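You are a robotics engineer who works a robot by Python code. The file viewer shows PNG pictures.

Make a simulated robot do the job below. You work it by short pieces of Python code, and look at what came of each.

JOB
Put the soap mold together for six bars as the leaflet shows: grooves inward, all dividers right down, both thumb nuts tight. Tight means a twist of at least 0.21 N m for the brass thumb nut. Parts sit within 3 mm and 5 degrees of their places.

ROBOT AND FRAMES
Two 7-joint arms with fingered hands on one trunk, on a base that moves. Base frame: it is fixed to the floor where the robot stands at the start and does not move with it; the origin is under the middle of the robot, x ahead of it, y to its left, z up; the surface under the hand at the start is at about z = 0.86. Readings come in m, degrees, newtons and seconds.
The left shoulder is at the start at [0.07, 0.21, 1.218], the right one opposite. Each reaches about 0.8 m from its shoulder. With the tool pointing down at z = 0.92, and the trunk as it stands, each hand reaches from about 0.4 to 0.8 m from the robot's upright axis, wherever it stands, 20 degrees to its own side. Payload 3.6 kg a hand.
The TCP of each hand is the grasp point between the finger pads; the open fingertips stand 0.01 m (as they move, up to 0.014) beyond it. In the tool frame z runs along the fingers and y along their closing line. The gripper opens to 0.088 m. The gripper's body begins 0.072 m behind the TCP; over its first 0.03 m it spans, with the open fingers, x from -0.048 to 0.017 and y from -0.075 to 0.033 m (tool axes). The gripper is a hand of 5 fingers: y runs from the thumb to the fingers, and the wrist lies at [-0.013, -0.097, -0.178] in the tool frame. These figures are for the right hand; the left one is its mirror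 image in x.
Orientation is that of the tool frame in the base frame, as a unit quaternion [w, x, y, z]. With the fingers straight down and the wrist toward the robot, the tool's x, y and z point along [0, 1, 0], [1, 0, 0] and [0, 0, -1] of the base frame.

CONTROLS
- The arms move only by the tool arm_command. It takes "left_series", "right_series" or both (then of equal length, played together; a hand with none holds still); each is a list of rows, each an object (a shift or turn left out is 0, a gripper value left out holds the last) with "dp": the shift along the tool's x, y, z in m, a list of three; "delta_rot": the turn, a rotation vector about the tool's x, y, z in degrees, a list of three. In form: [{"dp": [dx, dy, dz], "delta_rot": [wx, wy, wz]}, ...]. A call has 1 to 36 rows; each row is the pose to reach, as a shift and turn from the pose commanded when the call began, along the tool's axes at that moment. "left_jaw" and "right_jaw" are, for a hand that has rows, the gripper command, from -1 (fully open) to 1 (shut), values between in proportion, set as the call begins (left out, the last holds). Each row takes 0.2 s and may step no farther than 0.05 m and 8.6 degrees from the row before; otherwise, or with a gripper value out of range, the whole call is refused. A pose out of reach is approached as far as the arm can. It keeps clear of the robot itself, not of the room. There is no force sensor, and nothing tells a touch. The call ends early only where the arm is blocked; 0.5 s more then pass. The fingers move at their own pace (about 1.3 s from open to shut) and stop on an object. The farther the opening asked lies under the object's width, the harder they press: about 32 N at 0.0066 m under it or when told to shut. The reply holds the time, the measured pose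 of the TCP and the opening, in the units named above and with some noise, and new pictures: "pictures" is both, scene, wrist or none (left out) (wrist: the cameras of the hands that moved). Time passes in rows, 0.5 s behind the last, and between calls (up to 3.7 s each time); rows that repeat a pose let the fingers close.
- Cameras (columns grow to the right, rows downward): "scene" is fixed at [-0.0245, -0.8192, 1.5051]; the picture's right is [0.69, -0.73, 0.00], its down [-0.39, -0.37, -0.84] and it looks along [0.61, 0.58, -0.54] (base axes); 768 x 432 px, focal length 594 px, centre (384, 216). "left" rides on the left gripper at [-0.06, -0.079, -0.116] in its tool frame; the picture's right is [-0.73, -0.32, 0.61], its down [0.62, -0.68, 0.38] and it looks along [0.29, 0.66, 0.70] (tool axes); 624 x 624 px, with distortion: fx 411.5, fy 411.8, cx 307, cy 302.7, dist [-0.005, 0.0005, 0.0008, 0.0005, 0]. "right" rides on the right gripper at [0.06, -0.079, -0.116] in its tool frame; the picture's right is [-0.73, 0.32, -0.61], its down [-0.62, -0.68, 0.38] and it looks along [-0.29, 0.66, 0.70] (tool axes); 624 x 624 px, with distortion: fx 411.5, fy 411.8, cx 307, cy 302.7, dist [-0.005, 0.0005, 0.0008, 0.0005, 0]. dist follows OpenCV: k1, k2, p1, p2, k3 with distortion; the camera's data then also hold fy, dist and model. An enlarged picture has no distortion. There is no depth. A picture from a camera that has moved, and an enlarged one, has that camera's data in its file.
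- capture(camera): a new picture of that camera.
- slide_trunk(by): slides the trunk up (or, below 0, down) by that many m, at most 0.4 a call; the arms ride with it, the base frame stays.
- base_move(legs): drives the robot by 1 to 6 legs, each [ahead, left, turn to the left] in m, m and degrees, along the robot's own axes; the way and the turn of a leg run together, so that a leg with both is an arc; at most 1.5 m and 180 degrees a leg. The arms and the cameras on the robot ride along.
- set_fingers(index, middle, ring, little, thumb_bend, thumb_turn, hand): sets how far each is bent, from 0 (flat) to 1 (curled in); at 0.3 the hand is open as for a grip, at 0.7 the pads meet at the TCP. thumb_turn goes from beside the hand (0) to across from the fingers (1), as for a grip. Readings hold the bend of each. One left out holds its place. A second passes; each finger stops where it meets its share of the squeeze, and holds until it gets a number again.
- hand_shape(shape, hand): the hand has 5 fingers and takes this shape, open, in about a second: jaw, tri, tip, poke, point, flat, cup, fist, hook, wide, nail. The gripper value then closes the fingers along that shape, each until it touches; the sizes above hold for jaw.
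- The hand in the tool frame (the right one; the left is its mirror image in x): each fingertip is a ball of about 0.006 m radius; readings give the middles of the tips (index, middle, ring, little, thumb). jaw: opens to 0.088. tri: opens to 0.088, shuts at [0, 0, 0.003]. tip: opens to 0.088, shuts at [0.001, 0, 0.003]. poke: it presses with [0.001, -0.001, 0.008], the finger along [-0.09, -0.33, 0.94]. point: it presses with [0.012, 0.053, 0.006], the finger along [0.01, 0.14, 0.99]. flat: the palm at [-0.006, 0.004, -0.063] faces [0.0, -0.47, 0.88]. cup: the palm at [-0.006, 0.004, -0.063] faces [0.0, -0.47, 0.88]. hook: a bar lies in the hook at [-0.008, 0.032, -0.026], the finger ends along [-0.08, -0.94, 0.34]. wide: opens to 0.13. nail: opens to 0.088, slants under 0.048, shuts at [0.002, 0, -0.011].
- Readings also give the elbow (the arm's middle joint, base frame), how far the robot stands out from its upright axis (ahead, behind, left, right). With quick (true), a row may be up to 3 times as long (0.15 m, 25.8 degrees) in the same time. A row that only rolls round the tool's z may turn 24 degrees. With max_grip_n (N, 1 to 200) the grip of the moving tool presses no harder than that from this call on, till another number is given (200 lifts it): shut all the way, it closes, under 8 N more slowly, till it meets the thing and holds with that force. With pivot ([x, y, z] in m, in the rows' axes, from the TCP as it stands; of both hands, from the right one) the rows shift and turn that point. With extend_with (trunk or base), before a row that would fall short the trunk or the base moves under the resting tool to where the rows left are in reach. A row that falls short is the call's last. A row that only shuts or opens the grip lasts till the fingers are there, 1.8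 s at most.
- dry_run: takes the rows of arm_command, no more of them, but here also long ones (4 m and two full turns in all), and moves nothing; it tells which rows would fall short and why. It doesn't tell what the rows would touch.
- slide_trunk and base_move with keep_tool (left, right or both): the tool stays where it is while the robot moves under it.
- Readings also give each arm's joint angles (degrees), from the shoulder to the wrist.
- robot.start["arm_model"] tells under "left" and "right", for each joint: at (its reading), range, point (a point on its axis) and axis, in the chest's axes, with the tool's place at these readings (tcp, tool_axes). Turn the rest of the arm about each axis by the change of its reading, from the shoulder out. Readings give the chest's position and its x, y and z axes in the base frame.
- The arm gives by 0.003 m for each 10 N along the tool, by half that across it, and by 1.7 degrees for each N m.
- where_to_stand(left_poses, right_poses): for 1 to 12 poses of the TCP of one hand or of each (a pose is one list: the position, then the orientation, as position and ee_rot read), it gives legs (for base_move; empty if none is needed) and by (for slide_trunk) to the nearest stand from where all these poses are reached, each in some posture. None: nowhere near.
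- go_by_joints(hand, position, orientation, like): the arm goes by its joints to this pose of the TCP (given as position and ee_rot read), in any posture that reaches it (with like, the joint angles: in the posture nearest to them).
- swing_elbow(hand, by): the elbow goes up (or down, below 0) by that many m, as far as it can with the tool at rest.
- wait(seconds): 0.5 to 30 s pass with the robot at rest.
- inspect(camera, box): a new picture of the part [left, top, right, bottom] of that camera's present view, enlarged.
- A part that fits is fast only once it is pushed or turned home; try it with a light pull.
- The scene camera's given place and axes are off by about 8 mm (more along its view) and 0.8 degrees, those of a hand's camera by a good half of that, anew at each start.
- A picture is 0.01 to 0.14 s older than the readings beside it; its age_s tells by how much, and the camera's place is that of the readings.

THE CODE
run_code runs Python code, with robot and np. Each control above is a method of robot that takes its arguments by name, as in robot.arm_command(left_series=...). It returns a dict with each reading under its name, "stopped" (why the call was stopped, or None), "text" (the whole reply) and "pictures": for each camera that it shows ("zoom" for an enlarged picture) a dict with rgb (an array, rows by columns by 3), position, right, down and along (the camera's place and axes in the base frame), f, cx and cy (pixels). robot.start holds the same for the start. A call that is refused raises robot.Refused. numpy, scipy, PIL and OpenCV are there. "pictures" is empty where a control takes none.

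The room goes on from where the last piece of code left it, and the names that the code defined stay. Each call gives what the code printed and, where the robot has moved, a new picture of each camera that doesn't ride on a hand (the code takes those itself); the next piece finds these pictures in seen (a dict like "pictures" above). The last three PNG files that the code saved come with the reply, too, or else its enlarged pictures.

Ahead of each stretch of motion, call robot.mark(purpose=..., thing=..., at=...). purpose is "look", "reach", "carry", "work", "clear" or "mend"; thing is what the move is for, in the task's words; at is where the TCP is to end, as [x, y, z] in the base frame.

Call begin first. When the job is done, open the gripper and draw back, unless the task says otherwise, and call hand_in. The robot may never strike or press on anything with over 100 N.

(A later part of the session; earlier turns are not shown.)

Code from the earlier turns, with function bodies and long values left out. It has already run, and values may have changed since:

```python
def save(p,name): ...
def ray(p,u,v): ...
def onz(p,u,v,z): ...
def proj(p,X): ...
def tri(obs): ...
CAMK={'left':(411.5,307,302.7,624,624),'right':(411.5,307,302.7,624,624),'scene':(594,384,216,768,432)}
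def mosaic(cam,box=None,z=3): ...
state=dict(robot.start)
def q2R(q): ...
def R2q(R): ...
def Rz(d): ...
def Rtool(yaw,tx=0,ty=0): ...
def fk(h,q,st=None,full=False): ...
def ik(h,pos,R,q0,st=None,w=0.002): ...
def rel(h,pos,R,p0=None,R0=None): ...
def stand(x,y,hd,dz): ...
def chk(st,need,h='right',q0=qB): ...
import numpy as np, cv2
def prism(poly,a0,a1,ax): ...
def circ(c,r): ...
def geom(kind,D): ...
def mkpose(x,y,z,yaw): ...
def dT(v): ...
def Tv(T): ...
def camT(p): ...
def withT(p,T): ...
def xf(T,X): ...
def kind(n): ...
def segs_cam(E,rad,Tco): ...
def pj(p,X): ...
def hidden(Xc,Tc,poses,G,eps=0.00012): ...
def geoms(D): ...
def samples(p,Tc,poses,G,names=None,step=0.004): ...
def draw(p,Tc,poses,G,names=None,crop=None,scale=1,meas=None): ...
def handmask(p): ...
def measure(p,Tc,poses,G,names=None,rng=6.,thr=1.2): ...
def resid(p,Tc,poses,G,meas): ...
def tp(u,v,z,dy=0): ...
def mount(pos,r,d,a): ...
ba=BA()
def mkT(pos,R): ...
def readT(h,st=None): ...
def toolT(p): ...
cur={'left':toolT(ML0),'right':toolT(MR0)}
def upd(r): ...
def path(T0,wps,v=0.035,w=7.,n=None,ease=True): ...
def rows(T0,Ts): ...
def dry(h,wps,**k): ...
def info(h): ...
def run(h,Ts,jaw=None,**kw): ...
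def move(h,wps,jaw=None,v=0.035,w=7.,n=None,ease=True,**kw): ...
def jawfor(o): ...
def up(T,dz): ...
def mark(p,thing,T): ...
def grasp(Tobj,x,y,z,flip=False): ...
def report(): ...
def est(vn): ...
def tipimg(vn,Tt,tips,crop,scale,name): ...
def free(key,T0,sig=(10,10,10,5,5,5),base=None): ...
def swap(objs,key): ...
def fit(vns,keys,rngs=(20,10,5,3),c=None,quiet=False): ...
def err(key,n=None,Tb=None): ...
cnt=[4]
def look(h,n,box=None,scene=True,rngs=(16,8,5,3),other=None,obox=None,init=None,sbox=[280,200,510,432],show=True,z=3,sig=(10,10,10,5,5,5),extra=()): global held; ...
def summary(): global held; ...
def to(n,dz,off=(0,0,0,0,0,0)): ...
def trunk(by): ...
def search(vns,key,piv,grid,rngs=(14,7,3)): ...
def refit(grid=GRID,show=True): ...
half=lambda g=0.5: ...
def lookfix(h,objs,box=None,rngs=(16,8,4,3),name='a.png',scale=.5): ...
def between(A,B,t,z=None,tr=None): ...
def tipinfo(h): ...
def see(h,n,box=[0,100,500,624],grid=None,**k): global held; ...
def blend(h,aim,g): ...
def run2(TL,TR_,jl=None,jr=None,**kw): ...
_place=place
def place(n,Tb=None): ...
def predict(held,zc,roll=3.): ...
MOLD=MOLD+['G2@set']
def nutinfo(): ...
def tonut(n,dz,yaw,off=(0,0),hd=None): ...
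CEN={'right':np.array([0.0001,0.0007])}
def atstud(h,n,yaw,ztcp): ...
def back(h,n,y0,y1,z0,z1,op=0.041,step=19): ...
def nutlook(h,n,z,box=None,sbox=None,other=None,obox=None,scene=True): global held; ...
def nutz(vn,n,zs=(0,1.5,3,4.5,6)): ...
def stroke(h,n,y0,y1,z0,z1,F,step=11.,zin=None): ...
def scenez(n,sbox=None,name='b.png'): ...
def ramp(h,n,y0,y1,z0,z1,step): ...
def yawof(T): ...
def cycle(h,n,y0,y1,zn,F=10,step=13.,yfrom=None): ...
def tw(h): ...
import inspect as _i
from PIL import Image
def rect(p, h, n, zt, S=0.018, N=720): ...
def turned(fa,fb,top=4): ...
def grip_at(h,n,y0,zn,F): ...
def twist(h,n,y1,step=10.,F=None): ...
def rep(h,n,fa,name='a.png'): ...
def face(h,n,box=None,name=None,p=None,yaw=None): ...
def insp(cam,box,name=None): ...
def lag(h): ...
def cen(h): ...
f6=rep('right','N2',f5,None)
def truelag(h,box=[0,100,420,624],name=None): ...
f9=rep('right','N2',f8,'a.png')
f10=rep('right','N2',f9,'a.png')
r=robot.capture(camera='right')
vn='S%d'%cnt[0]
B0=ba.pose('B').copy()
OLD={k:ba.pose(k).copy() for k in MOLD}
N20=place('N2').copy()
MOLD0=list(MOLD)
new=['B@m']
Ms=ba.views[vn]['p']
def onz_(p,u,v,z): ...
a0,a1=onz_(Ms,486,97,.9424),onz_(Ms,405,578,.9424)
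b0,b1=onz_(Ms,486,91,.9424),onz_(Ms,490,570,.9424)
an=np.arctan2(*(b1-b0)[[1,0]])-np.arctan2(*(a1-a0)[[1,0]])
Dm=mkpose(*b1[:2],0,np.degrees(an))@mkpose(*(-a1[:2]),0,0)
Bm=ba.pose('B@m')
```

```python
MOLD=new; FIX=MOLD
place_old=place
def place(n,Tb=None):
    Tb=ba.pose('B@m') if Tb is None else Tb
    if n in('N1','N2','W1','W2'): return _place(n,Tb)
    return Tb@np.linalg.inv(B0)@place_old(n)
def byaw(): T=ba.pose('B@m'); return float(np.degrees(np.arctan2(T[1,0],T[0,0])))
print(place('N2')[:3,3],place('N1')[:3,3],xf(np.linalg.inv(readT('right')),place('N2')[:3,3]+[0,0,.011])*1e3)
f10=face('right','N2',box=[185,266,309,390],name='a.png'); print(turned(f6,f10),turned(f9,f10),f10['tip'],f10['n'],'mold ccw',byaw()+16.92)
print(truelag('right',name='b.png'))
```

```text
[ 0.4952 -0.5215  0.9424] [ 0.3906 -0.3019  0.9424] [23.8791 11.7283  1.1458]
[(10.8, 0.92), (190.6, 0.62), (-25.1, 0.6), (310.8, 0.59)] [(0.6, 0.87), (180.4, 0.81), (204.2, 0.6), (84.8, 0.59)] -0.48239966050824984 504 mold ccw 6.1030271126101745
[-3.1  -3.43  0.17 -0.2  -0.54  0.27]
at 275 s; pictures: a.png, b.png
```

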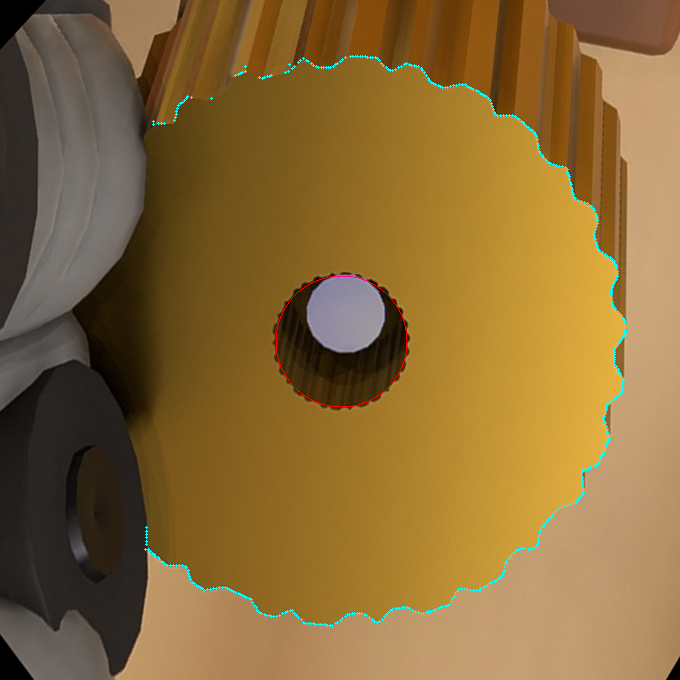

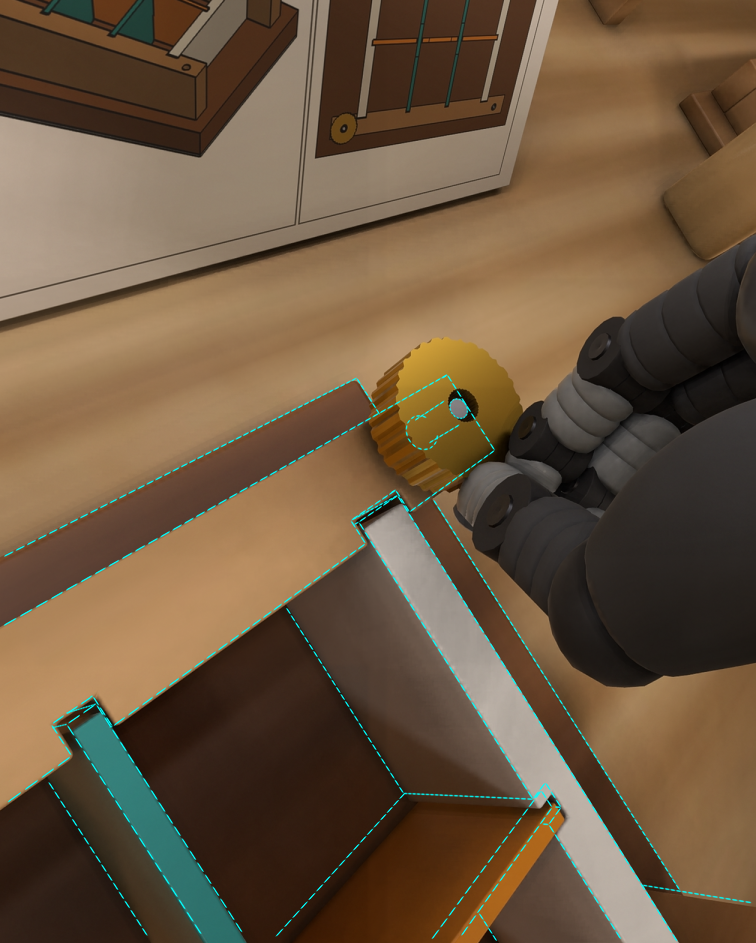

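```python
def unz(p,box=(228,322,372,466),z=3):
    f,cx,cy,W,H=CAMK[p['cam']]; s=f*z/p['f']; A=np.array([[s,0,(cx-box[0])*z-s*p['cx']],[0,s,(cy-box[1])*z-s*p['cy']]])
    return cv2.warpAffine(p['rgb'],A,(int((box[2]-box[0])*z),int((box[3]-box[1])*z)),flags=cv2.INTER_AREA)
ims=[]
for nm in ('f0','f1','f2','f3','f4','f5','f7','f8','f9'):
    I=unz(globals()[nm]['p']); I=np.clip(255*(I/255.)**0.7,0,255).astype(np.uint8); cv2.putText(I,nm,(5,25),0,0.9,(0,255,255),2)
    for g in range(0,432,54): I[g,::4]=(0,255,255); I[::4,g]=(0,255,255)
    ims.append(I)
Image.fromarray(np.vstack([np.hstack(ims[i:i+3]) for i in (0,3,6)])).save('a.png')
```

```text
at 275 s; pictures: a.png
```

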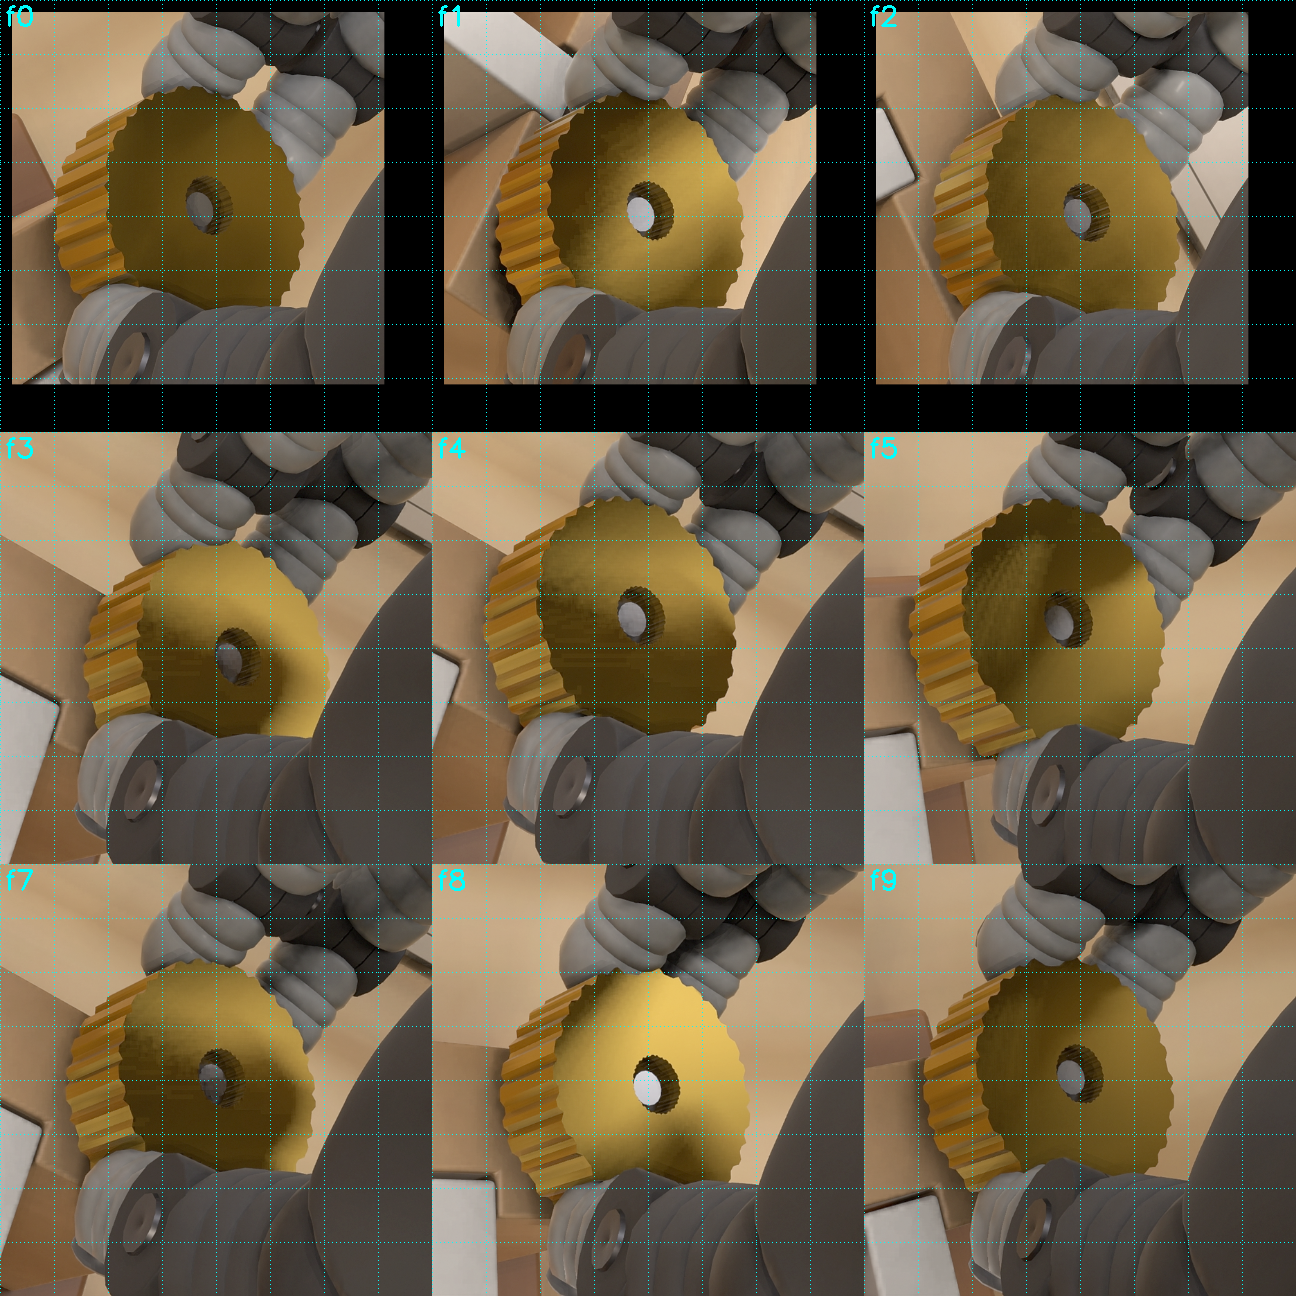

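```python
CEN['right']=[0.0025,0.0007]
Ta=atstud('right','N2',-22,0.032)
mark('mend','far-right thumb nut',Ta)
W1=cur['right']@dT([-7.5,-6.5,-3,0,0,0]); W2=up(W1,0.017)
run('right',[between(cur['right'],W1,0.7) if False else cur['right']@dT([-5.5,-5,-1,0,0,0]),up(W1,0.004),up(W1,0.012),W2])
Ts=path(cur['right'],[Ta],0.035,7.,None,True); print(len(Ts))
run('right',Ts,jaw=jawfor(0.046))
print(state['right_fingertips'],state['right_bend'])
vn=lookfix('right',MOLD,[0,100,420,624],name='a.png')
cnt[0]+=1; vS='S%d'%cnt[0]; ba.add(vS,mosaic('scene',[280,240,530,432],4),MOLD); fit([vS],['f:B@m'],(8,5,3)); ba.show(vS,'b.png'); print(Tv(np.linalg.inv(B0)@ba.pose('B@m')).round(2))
```

```text
right pos [ 0.4649 -0.5125  0.9754] vs aim [ 1.2 -1.4  1.3 -0.2 -0.   0. ] open 0.0 q [95.0, 58.8, -119.8, 101.3, 51.4, -79.6, 118.9] trunk 0.063 t 276.0
10
right pos [ 0.4937 -0.5238  0.9747] vs aim [-0.2  0.2 -0.3 -0.3 -0.2  0.3] open 0.0455 q [97.9, 68.6, -122.9, 98.0, 52.3, -39.7, 62.7] trunk 0.059 t 278.5
[[0.0071, 0.0292, 0.0031], [-0.0067, 0.0302, 0.0038], [-0.0209, -0.0059, -0.0475], [-0.0307, -0.0069, -0.0515], [0.0003, -0.0294, 0.0017]] [0.49, 0.49, 0.95, 0.96, 0.5, 1.0]
{'R89': (249, 0.51, 0.73)}
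R89 est vs aim [-0.26  0.5  -0.71 -0.42 -0.18  0.33] n [ 0.47  0.    0.65 -0.04  0.02 -0.02]
{'S90': (913, 0.45, 0.84)}
[13.44 -2.64 -0.   -0.01  0.01  6.09]
at 279 s; pictures: scene, a.png, b.png
```

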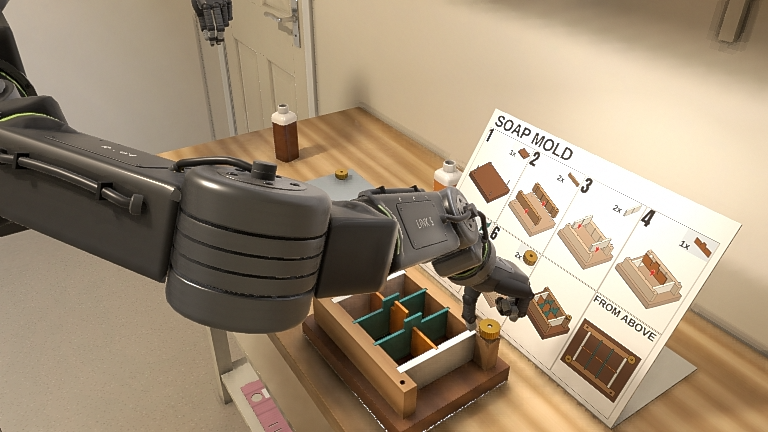

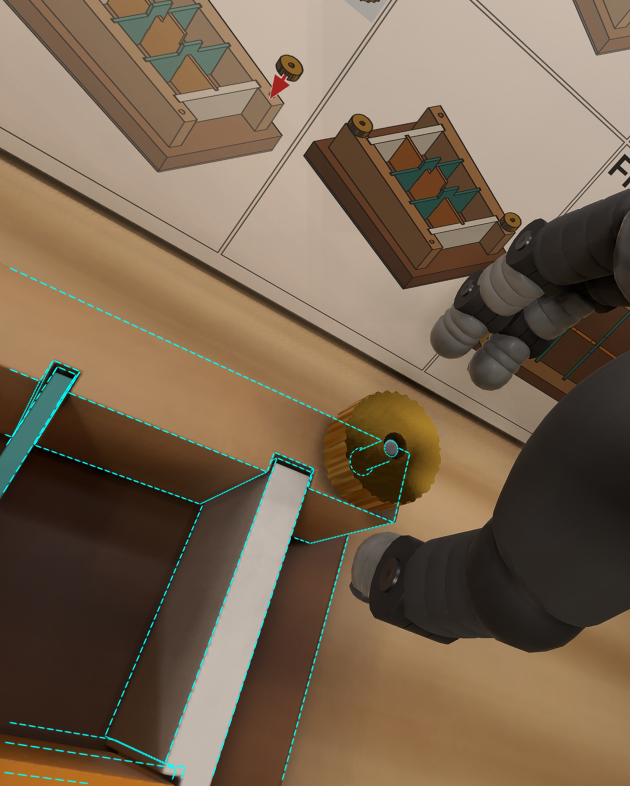

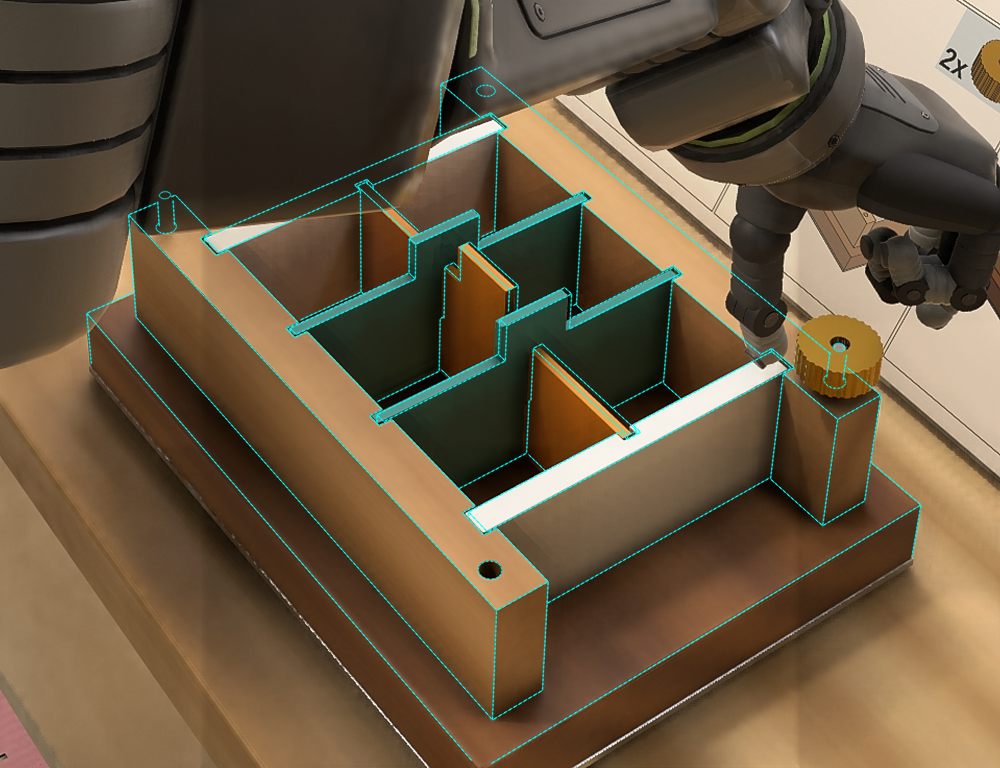

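```python
def sf(h,**k):
    r=robot.set_fingers(hand=h,**k); upd(r); print(np.round(np.array(state[h+'_fingertips'])*1e3,1).tolist(),state[h+'_bend'],state[h+'_shape'],state[h+'_opening'],'t',state['time_s']); return r
r=sf('right',thumb_turn=0.96); print(r['text'][:600])
insp('right',[150,200,450,500],'a.png');
```

```text
[[7.1, 29.2, 3.1], [-6.7, 30.2, 3.8], [-20.9, -5.9, -47.5], [-30.7, -6.9, -51.5], [5.2, -30.3, 2.2]] [0.49, 0.49, 0.95, 0.96, 0.5, 0.97] fingers 0.044 t 279.4
time_s: 279.4
left_position: [0.6005, 0.2612, 1.1604]
left_ee_rot: [-0.001, 0.996, -0.089, -0.002]
left_opening: 0.0271
left_shape: tri
left_bend: [0.57, 0.57, 0.95, 0.96, 0.59, 1.0]
left_fingertips: [[-0.0072, 0.0201, 0.0033], [0.0075, 0.02, 0.0037], [0.0214, -0.0063, -0.0454], [0.0301, -0.007, -0.0518], [0.0003, -0.0203, 0.003]]
left_joint angles: [134.2, 60.1, -147.4, 73.1, 152.2, -81.0, -94.0]
left_elbow: [0.336, 0.3907, 1.3734]
right_position: [0.4937, -0.5237, 0.9747]
right_ee_rot: [0.005, 0.83, 0.557, 0.0]
right_opening: 0.044
right_shape: fingers
right_bend: [0.49, 0.49, 0.95, 0.96, 0.
at 279 s; pictures: scene, a.png
```

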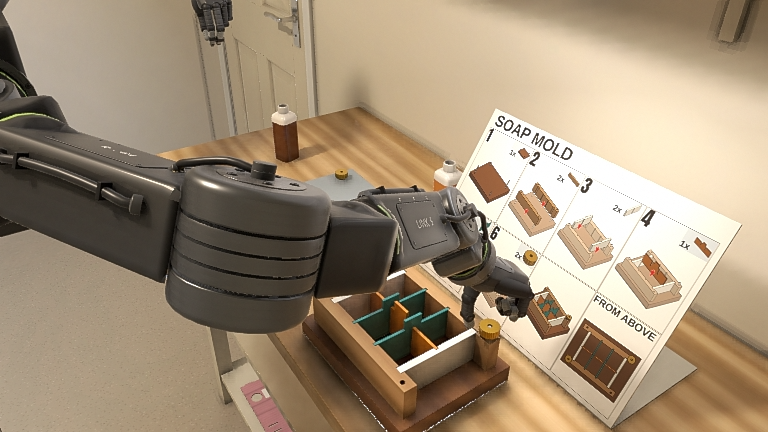

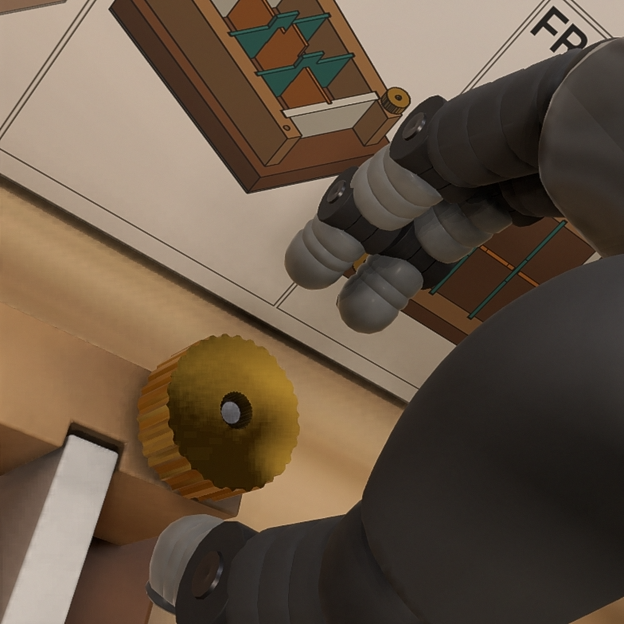

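```python
CEN['right']=[0.0033,0.0007]
Tg=atstud('right','N2',-22,0.0145); mark('mend','far-right thumb nut',Tg)
cur['right']=Ta@dT(0.6*Tv(np.linalg.inv(Ta)@est(vn)))
move('right',[Tg],v=0.007); print(state['right_shape'],truelag('right'))
g0=face('right','N2',name='a.png'); print(turned(f10,g0),g0['tip'])
```

```text
right pos [ 0.4931 -0.5232  0.956 ] vs aim [ 0.8 -0.6  0.9 -0.2 -0.1  0. ] open 0.044 q [95.0, 67.6, -122.9, 96.3, 50.3, -37.4, 64.3] trunk 0.059 t 280.6
fingers [ 0.09 -0.12  0.15 -0.24 -0.14 -0.1 ]
[(-0.2, 0.87), (323.8, 0.56), (180.5, 0.56), (216.2, 0.52)] -0.32326833951436323
at 281 s; pictures: scene, a.png
```

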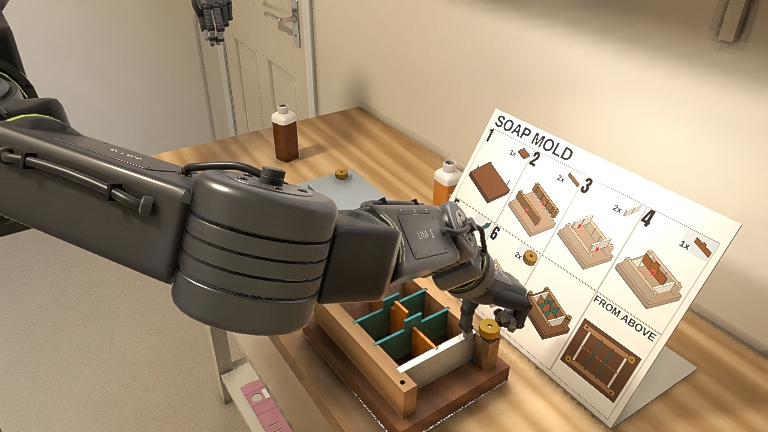

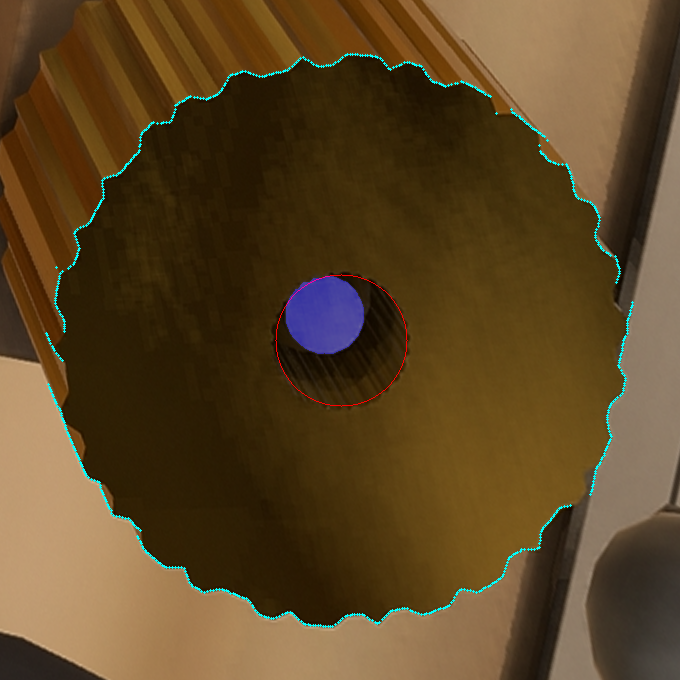

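```python
sf('right',index=0.655,middle=0.69,thumb_bend=0.66,thumb_turn=0.93); print(cen('right'),truelag('right'))
g1=rep('right','N2',g0,'a.png'); insp('right',[180,260,400,480],'b.png');
```

```text
[[4.3, 17.7, 4.7], [-10.4, 12.1, 6.0], [-20.9, -5.9, -47.5], [-30.7, -6.9, -51.5], [7.5, -16.3, 4.7]] [0.57, 0.62, 0.95, 0.96, 0.65, 0.97] fingers 0.0191 t 281.8
(array([2.5, 0.4]), 17.4) [ 0.38  0.21 -0.6  -0.29 -0.13 -0.14]
hand cw -0.1 nut cw [(0.0, 0.79), (179.4, 0.56), (142.9, 0.52), (119.2, 0.52)] tip -0.483 r 14.04 n 432 tw -18.7 [[0.0043, 0.0177, 0.0047], [-0.0104, 0.0121, 0.006]] [0.0075, -0.0163, 0.0047]
at 282 s; pictures: scene, a.png, b.png
```

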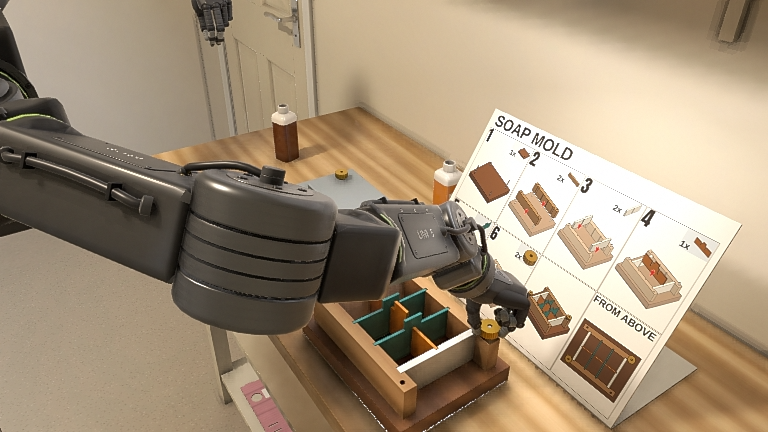

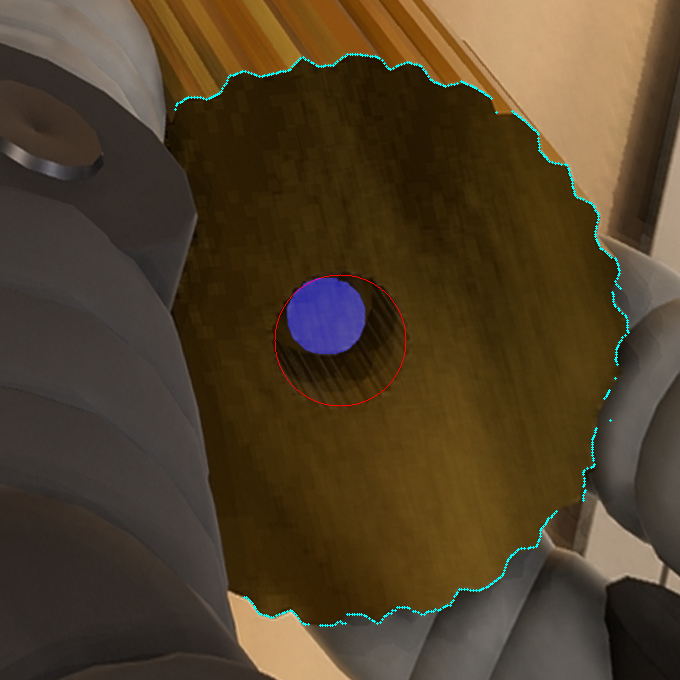

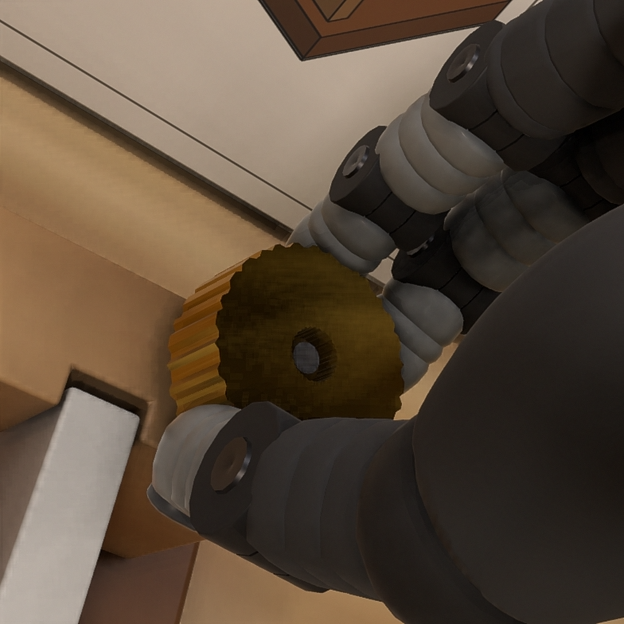

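```python
mark('work','far-right thumb nut',atstud('right','N2',-60,0.0144))
twist('right','N2',-38,step=6); print(cen('right'),truelag('right'))
g2=rep('right','N2',g1,'a.png'); print(turned(g0,g2)); insp('right',[180,260,400,480],'b.png');
```

```text
right pos [ 0.4919 -0.5234  0.9556] vs aim [-0.3 -0.7  1.2 -0.2 -0.1 -0.2] open 0.0192 q [92.3, 65.6, -119.2, 98.3, 44.3, -50.2, 83.2] trunk 0.059 t 282.9
(array([3.1, 1.4]), 17.5) [ 0.28 -0.49 -0.89 -0.38 -0.04 -0.22]
hand cw 15.9 nut cw [(217.0, 0.67), (241.0, 0.65), (180.5, 0.64), (0.5, 0.61)] tip -0.514 r 14.04 n 457 tw -10.2 [[0.0053, 0.0187, 0.005], [-0.0086, 0.0143, 0.006]] [0.0042, -0.0161, 0.0039]
[(0.5, 0.69), (179.7, 0.55), (72.3, 0.48), (143.7, 0.44)]
at 283 s; pictures: scene, a.png, b.png
```

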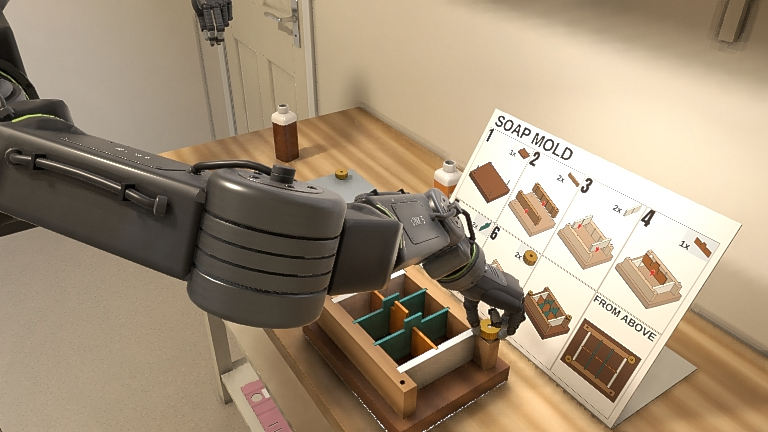

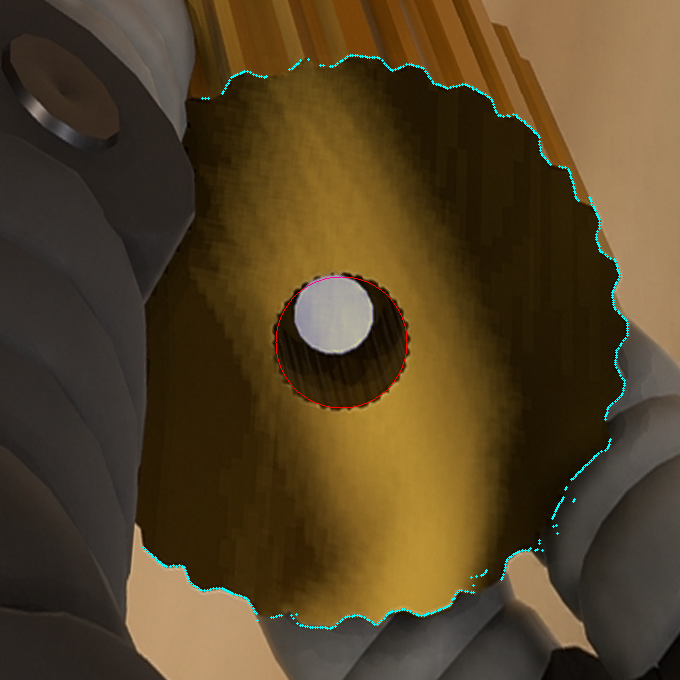

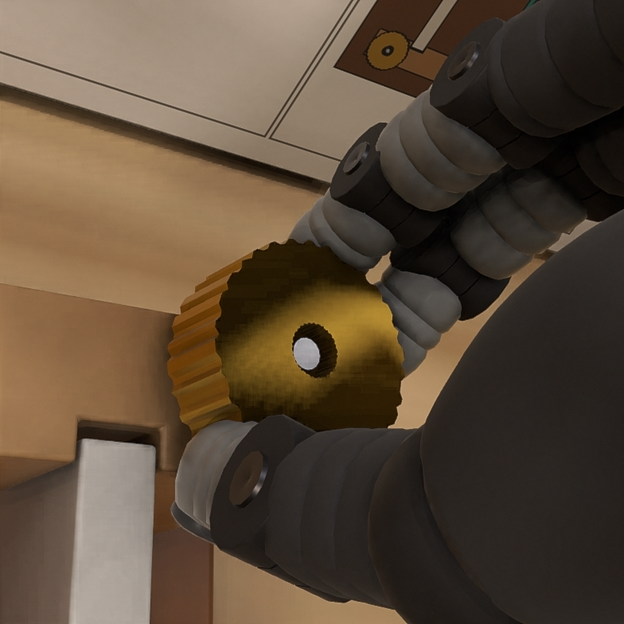

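```python
sf('right',thumb_turn=0.88); print(cen('right'),truelag('right'))
g3=rep('right','N2',g2,'a.png'); print(turned(g0,g3)); insp('right',[180,260,400,480],'b.png');
```

```text
[[5.0, 20.4, 4.9], [-8.9, 11.0, 5.1], [-20.9, -5.9, -47.5], [-30.7, -6.9, -51.5], [10.1, -14.2, 2.4]] [0.56, 0.63, 0.95, 0.96, 0.66, 0.95] fingers 0.0192 t 283.9
(array([6.7, 3. ]), 17.5) [-2.3  -1.94 -0.24 -0.32 -0.2  -0.13]
hand cw 0.2 nut cw [(0.0, 0.77), (179.9, 0.75), (204.5, 0.55), (155.5, 0.53)] tip -0.449 r 14.01 n 467 tw -21.9 [[0.005, 0.0204, 0.0049], [-0.0089, 0.011, 0.0051]] [0.0101, -0.0142, 0.0024]
[(0.4, 0.85), (143.5, 0.52), (36.3, 0.51), (179.9, 0.49)]
at 284 s; pictures: scene, a.png, b.png
```

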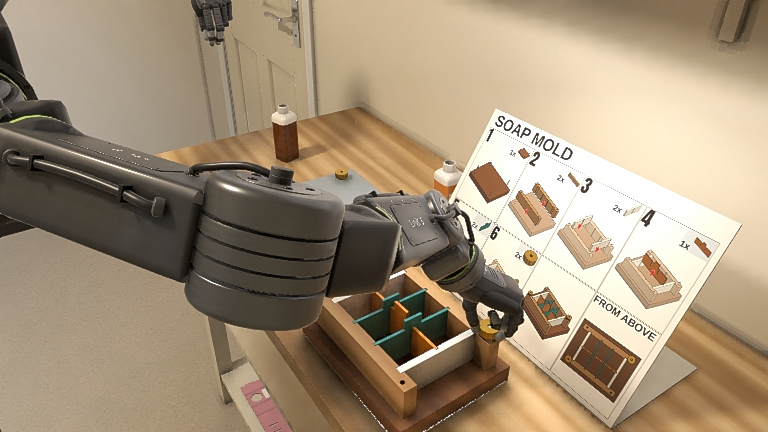

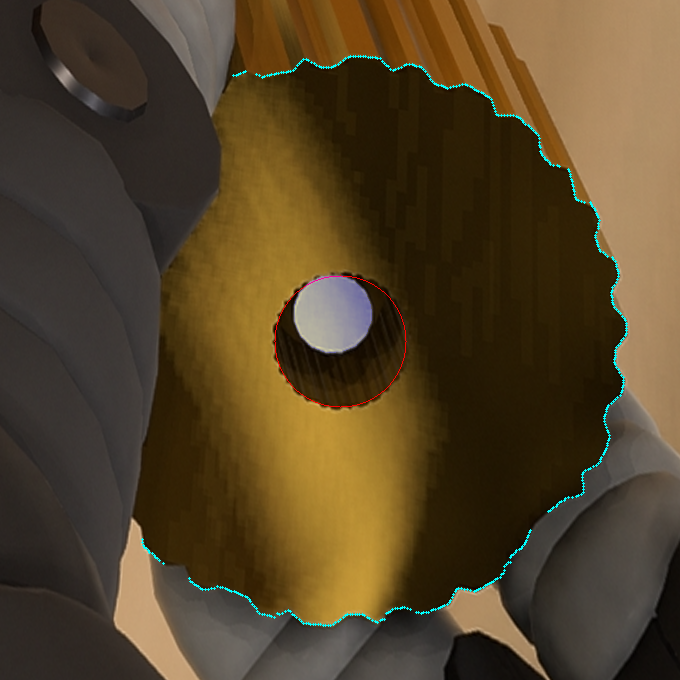

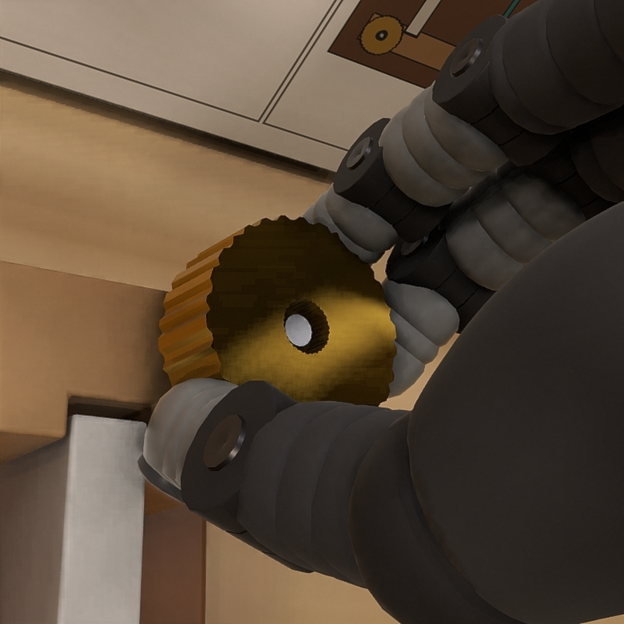

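```python
y0=yawof(cur['right']); Ts=[]
for s in (1/3,2/3,1):
    CEN['right']=[0.0033-0.0022*s,0.0007]; Ts.append(atstud('right','N2',y0-10*s,0.0144))
run('right',Ts,max_grip_n=200); print(cen('right'),truelag('right'))
g4=rep('right','N2',g3,None); print(turned(g0,g4))
```

```text
right pos [ 0.4937 -0.5232  0.9561] vs aim [-1.2  1.   0.7 -0.4 -0.2  0.1] open 0.0161 q [90.8, 63.1, -117.4, 97.9, 43.7, -58.3, 93.2] trunk 0.059 t 285.0
(array([ 4.8, -0.1]), 17.6) [-2.41  0.81  0.03 -0.44 -0.1   0.21]
hand cw 10.2 nut cw [(0.1, 0.79), (238.9, 0.7), (144.5, 0.58), (324.7, 0.56)] tip -3.346 r 14.04 n 308 tw -40.8 [[0.004, 0.0175, 0.0055], [-0.0089, 0.011, 0.0051]] [0.019, -0.0106, -0.0003]
[(0.7, 0.76), (120.1, 0.53), (263.2, 0.52), (108.2, 0.52)]
at 285 s; pictures: scene, 1337_zoom.png, 1338_zoom.png, 1339_zoom.png
```

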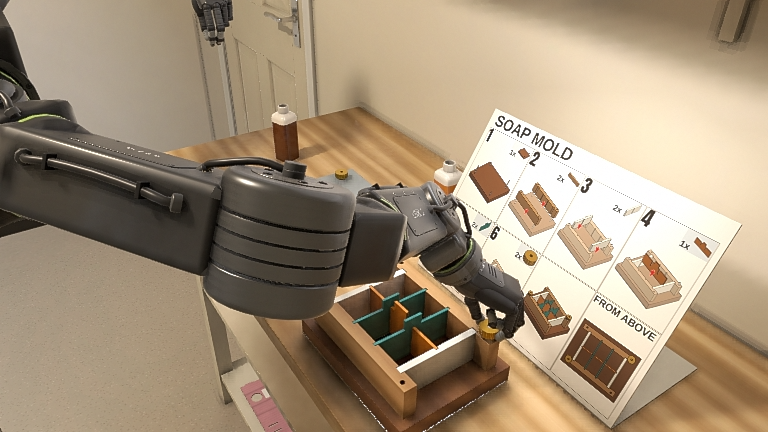

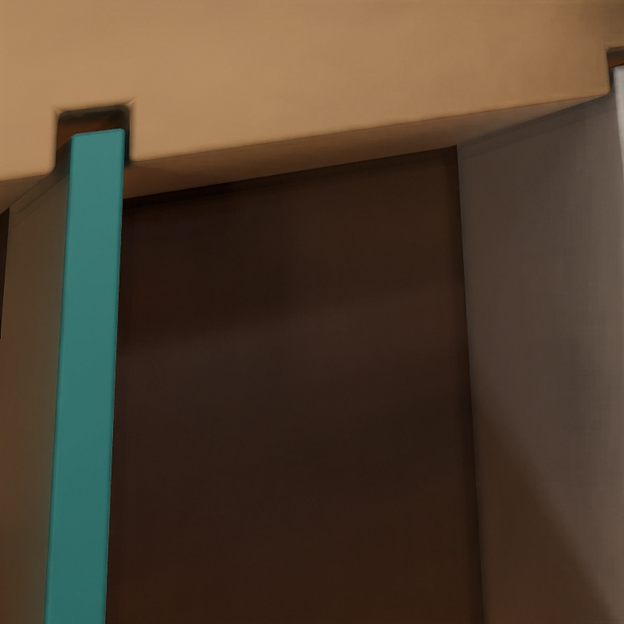

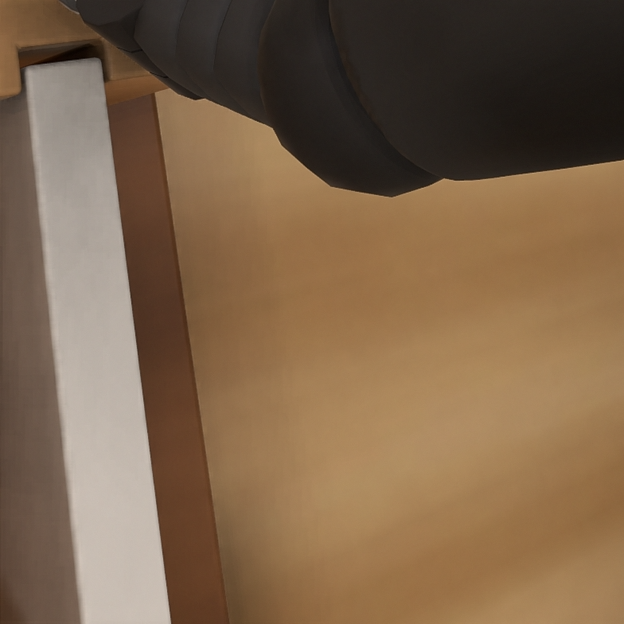

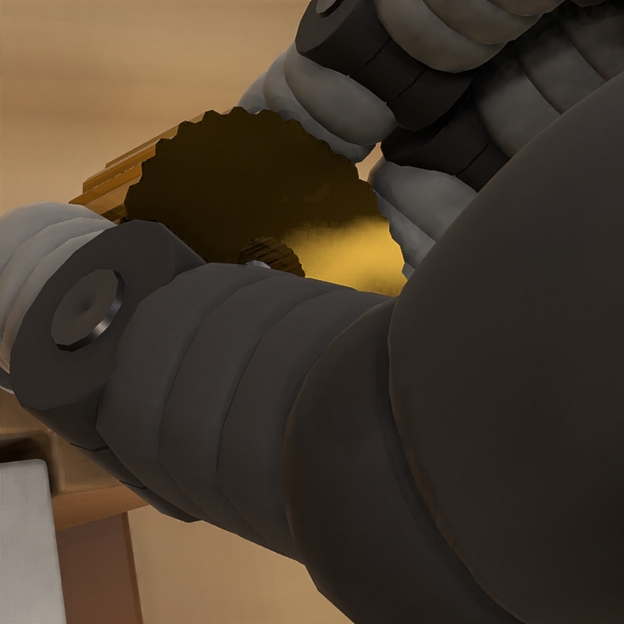

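```python
CEN['right']=[0.0002,0.0007]
mark('mend','far-right thumb nut',atstud('right','N2',-15,0.0150))
sf('right',index=0.52,middle=0.52,thumb_bend=0.52,thumb_turn=0.965)
run('right',ramp('right','N2',-48,-15,0.0144,0.0150,6.5)); print(truelag('right'))
g5=face('right','N2'); print(turned(g0,g5))
```

```text
[[5.2, 26.0, 4.5], [-9.0, 26.1, 4.0], [-20.9, -5.9, -47.5], [-30.7, -6.9, -51.5], [-0.5, -26.4, 2.0]] [0.52, 0.52, 0.95, 0.96, 0.51, 1.0] fingers 0.038 t 286.2
right pos [ 0.4952 -0.5209  0.9552] vs aim [ 0.7  0.5  2.2  0.  -0.4  0.1] open 0.0377 q [93.9, 68.0, -121.7, 94.9, 55.5, -33.3, 53.1] trunk 0.06 t 287.9
[ 0.41 -0.25  0.85  0.08 -0.3  -0.11]
[(-0.2, 0.88), (132.0, 0.45), (323.8, 0.43), (35.8, 0.42)]
at 288 s; pictures: scene, 1347_zoom.png, 1348_zoom.png, 1349_zoom.png
```

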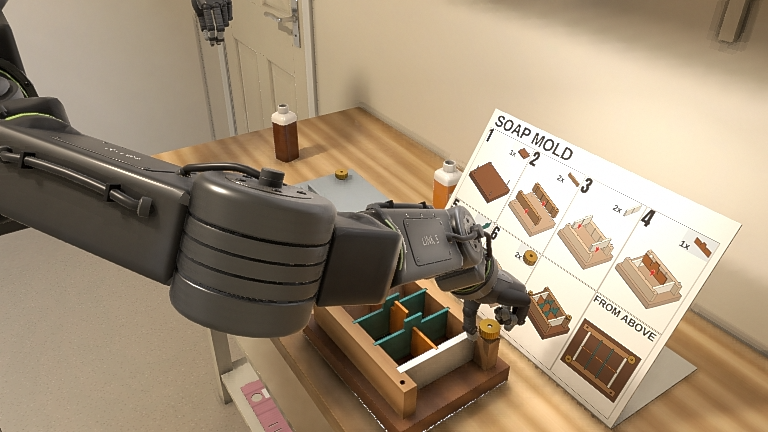

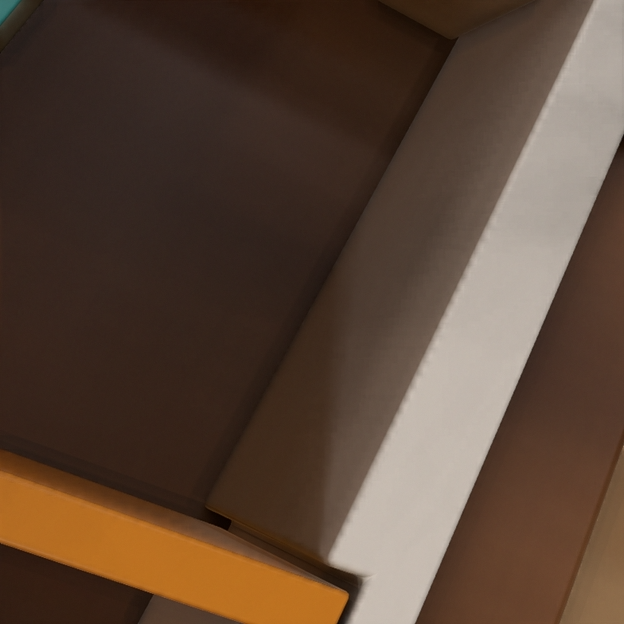

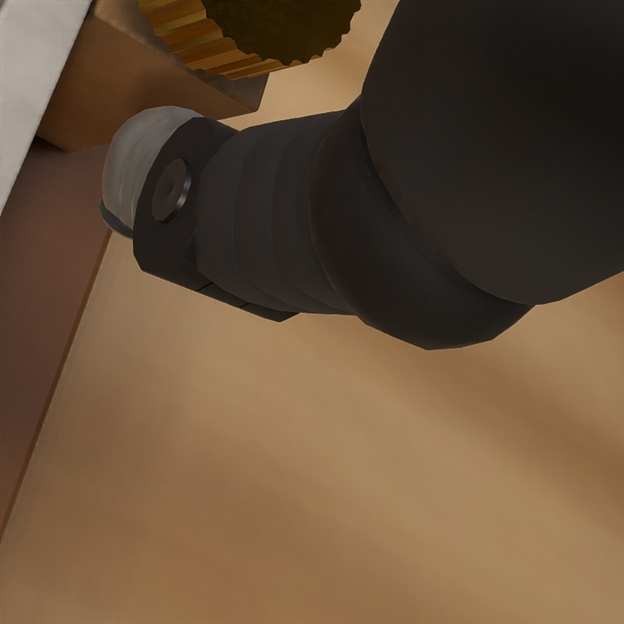

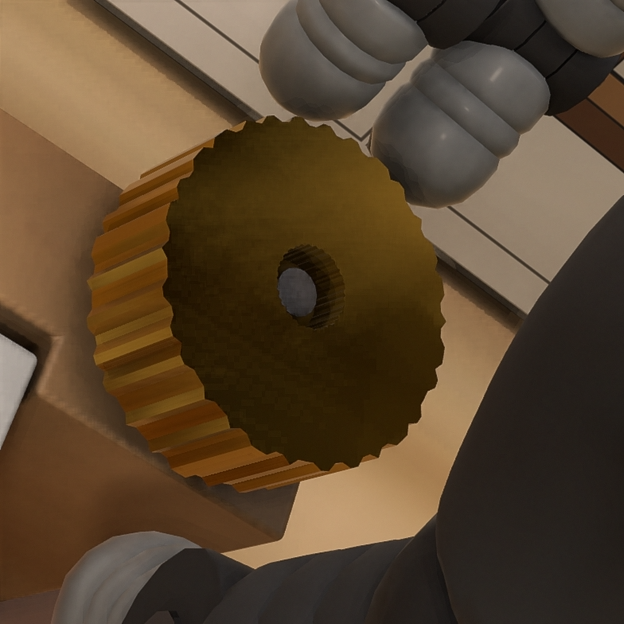

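```python
sf('right',index=0.68,middle=0.70,thumb_bend=0.72,thumb_turn=0.95); print(cen('right'),truelag('right'))
g6=rep('right','N2',g5,'a.png')
```

```text
[[6.9, 18.5, 5.1], [-10.2, 16.8, 8.6], [-20.9, -5.9, -47.5], [-30.7, -6.9, -51.5], [6.5, -12.1, 4.3]] [0.56, 0.56, 0.95, 0.96, 0.7, 0.98] fingers 0.0153 t 289.3
(array([-0.2,  3.3]), 16.8) [ 1.68 -1.87 -0.47 -0.05 -0.36 -0.13]
hand cw -0.0 nut cw [(0.1, 0.82), (143.8, 0.68), (83.8, 0.58), (36.2, 0.53)] tip -1.717 r 14.06 n 361 tw -15.3 [[0.0069, 0.0185, 0.0051], [-0.0102, 0.0168, 0.0086]] [0.0065, -0.0121, 0.0043]
at 289 s; pictures: scene, a.png
```

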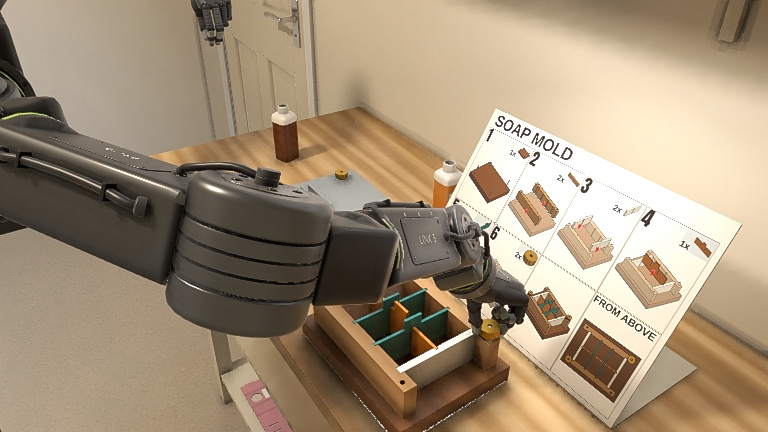

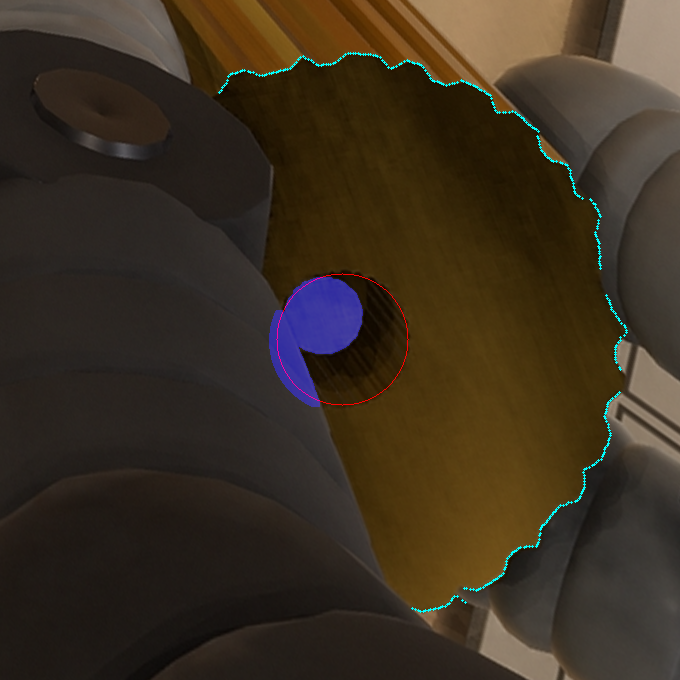

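```python
def moldfit(name=None,box=[280,240,530,432],guess=None):
    if guess is not None: free('B@m',guess,(30,30,0.01,0.01,0.01,10))
    cnt[0]+=1; vS='S%d'%cnt[0]; ba.add(vS,mosaic('scene',box,4),MOLD); fit([vS],['f:B@m'],(24,14,8,5,3))
    if name: ba.show(vS,name)
    print('mold vs start',Tv(np.linalg.inv(B0)@ba.pose('B@m')).round(2)); return vS
p0=place('N2')[:3,3].copy(); d=N20[:3,3]-p0; d[2]=0; d*=1+0.002/np.linalg.norm(d)
Ts=[]
for s in (0.08,0.22,0.38,0.54,0.70,0.84,0.95,1):
    T=atstud('right','N2',-15-9*s,0.0150); T[:3,3]+=d*s; Ts.append(T)
mark('mend','soap mold',Ts[-1])
run('right',Ts); print(cen('right'),state['right_fingertips'])
moldfit('b.png',guess=B0); print(truelag('right'))
g7=rep('right','N2',g6,'a.png'); print(turned(g0,g7),'mold ccw',byaw()+16.92)
```

```text
right pos [ 0.4742 -0.5216  0.9567] vs aim [ 0.6  6.   0.7 -0.4 -0.2 -0.4] open 0.0166 q [93.9, 71.8, -121.3, 101.8, 45.4, -40.3, 68.2] trunk 0.061 t 291.4
(array([-0. ,  7.8]), 17.7) [[0.0091, 0.023, 0.006], [-0.0115, 0.0213, 0.0096], [-0.0209, -0.0059, -0.0475], [-0.0307, -0.0069, -0.0515], [0.0082, -0.0079, -0.0003]]
{'S98': (572, 0.62, 0.69)}
mold vs start [-0.13 -3.25  0.    0.   -0.   -0.3 ]
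[-0.74  4.53  0.88 -0.46 -0.26 -0.16]
hand cw 8.6 nut cw [(3.8, 0.91), (220.0, 0.83), (184.5, 0.77), (279.8, 0.74)] tip -0.308 r 14.08 n 404 tw -17.4 [[0.0091, 0.023, 0.006], [-0.0115, 0.0213, 0.0096]] [0.0082, -0.0079, -0.0003]
[(3.7, 0.9), (183.5, 0.63), (40.1, 0.58), (327.3, 0.54)] mold ccw -0.2971018968752013
at 291 s; pictures: scene, b.png, a.png
```

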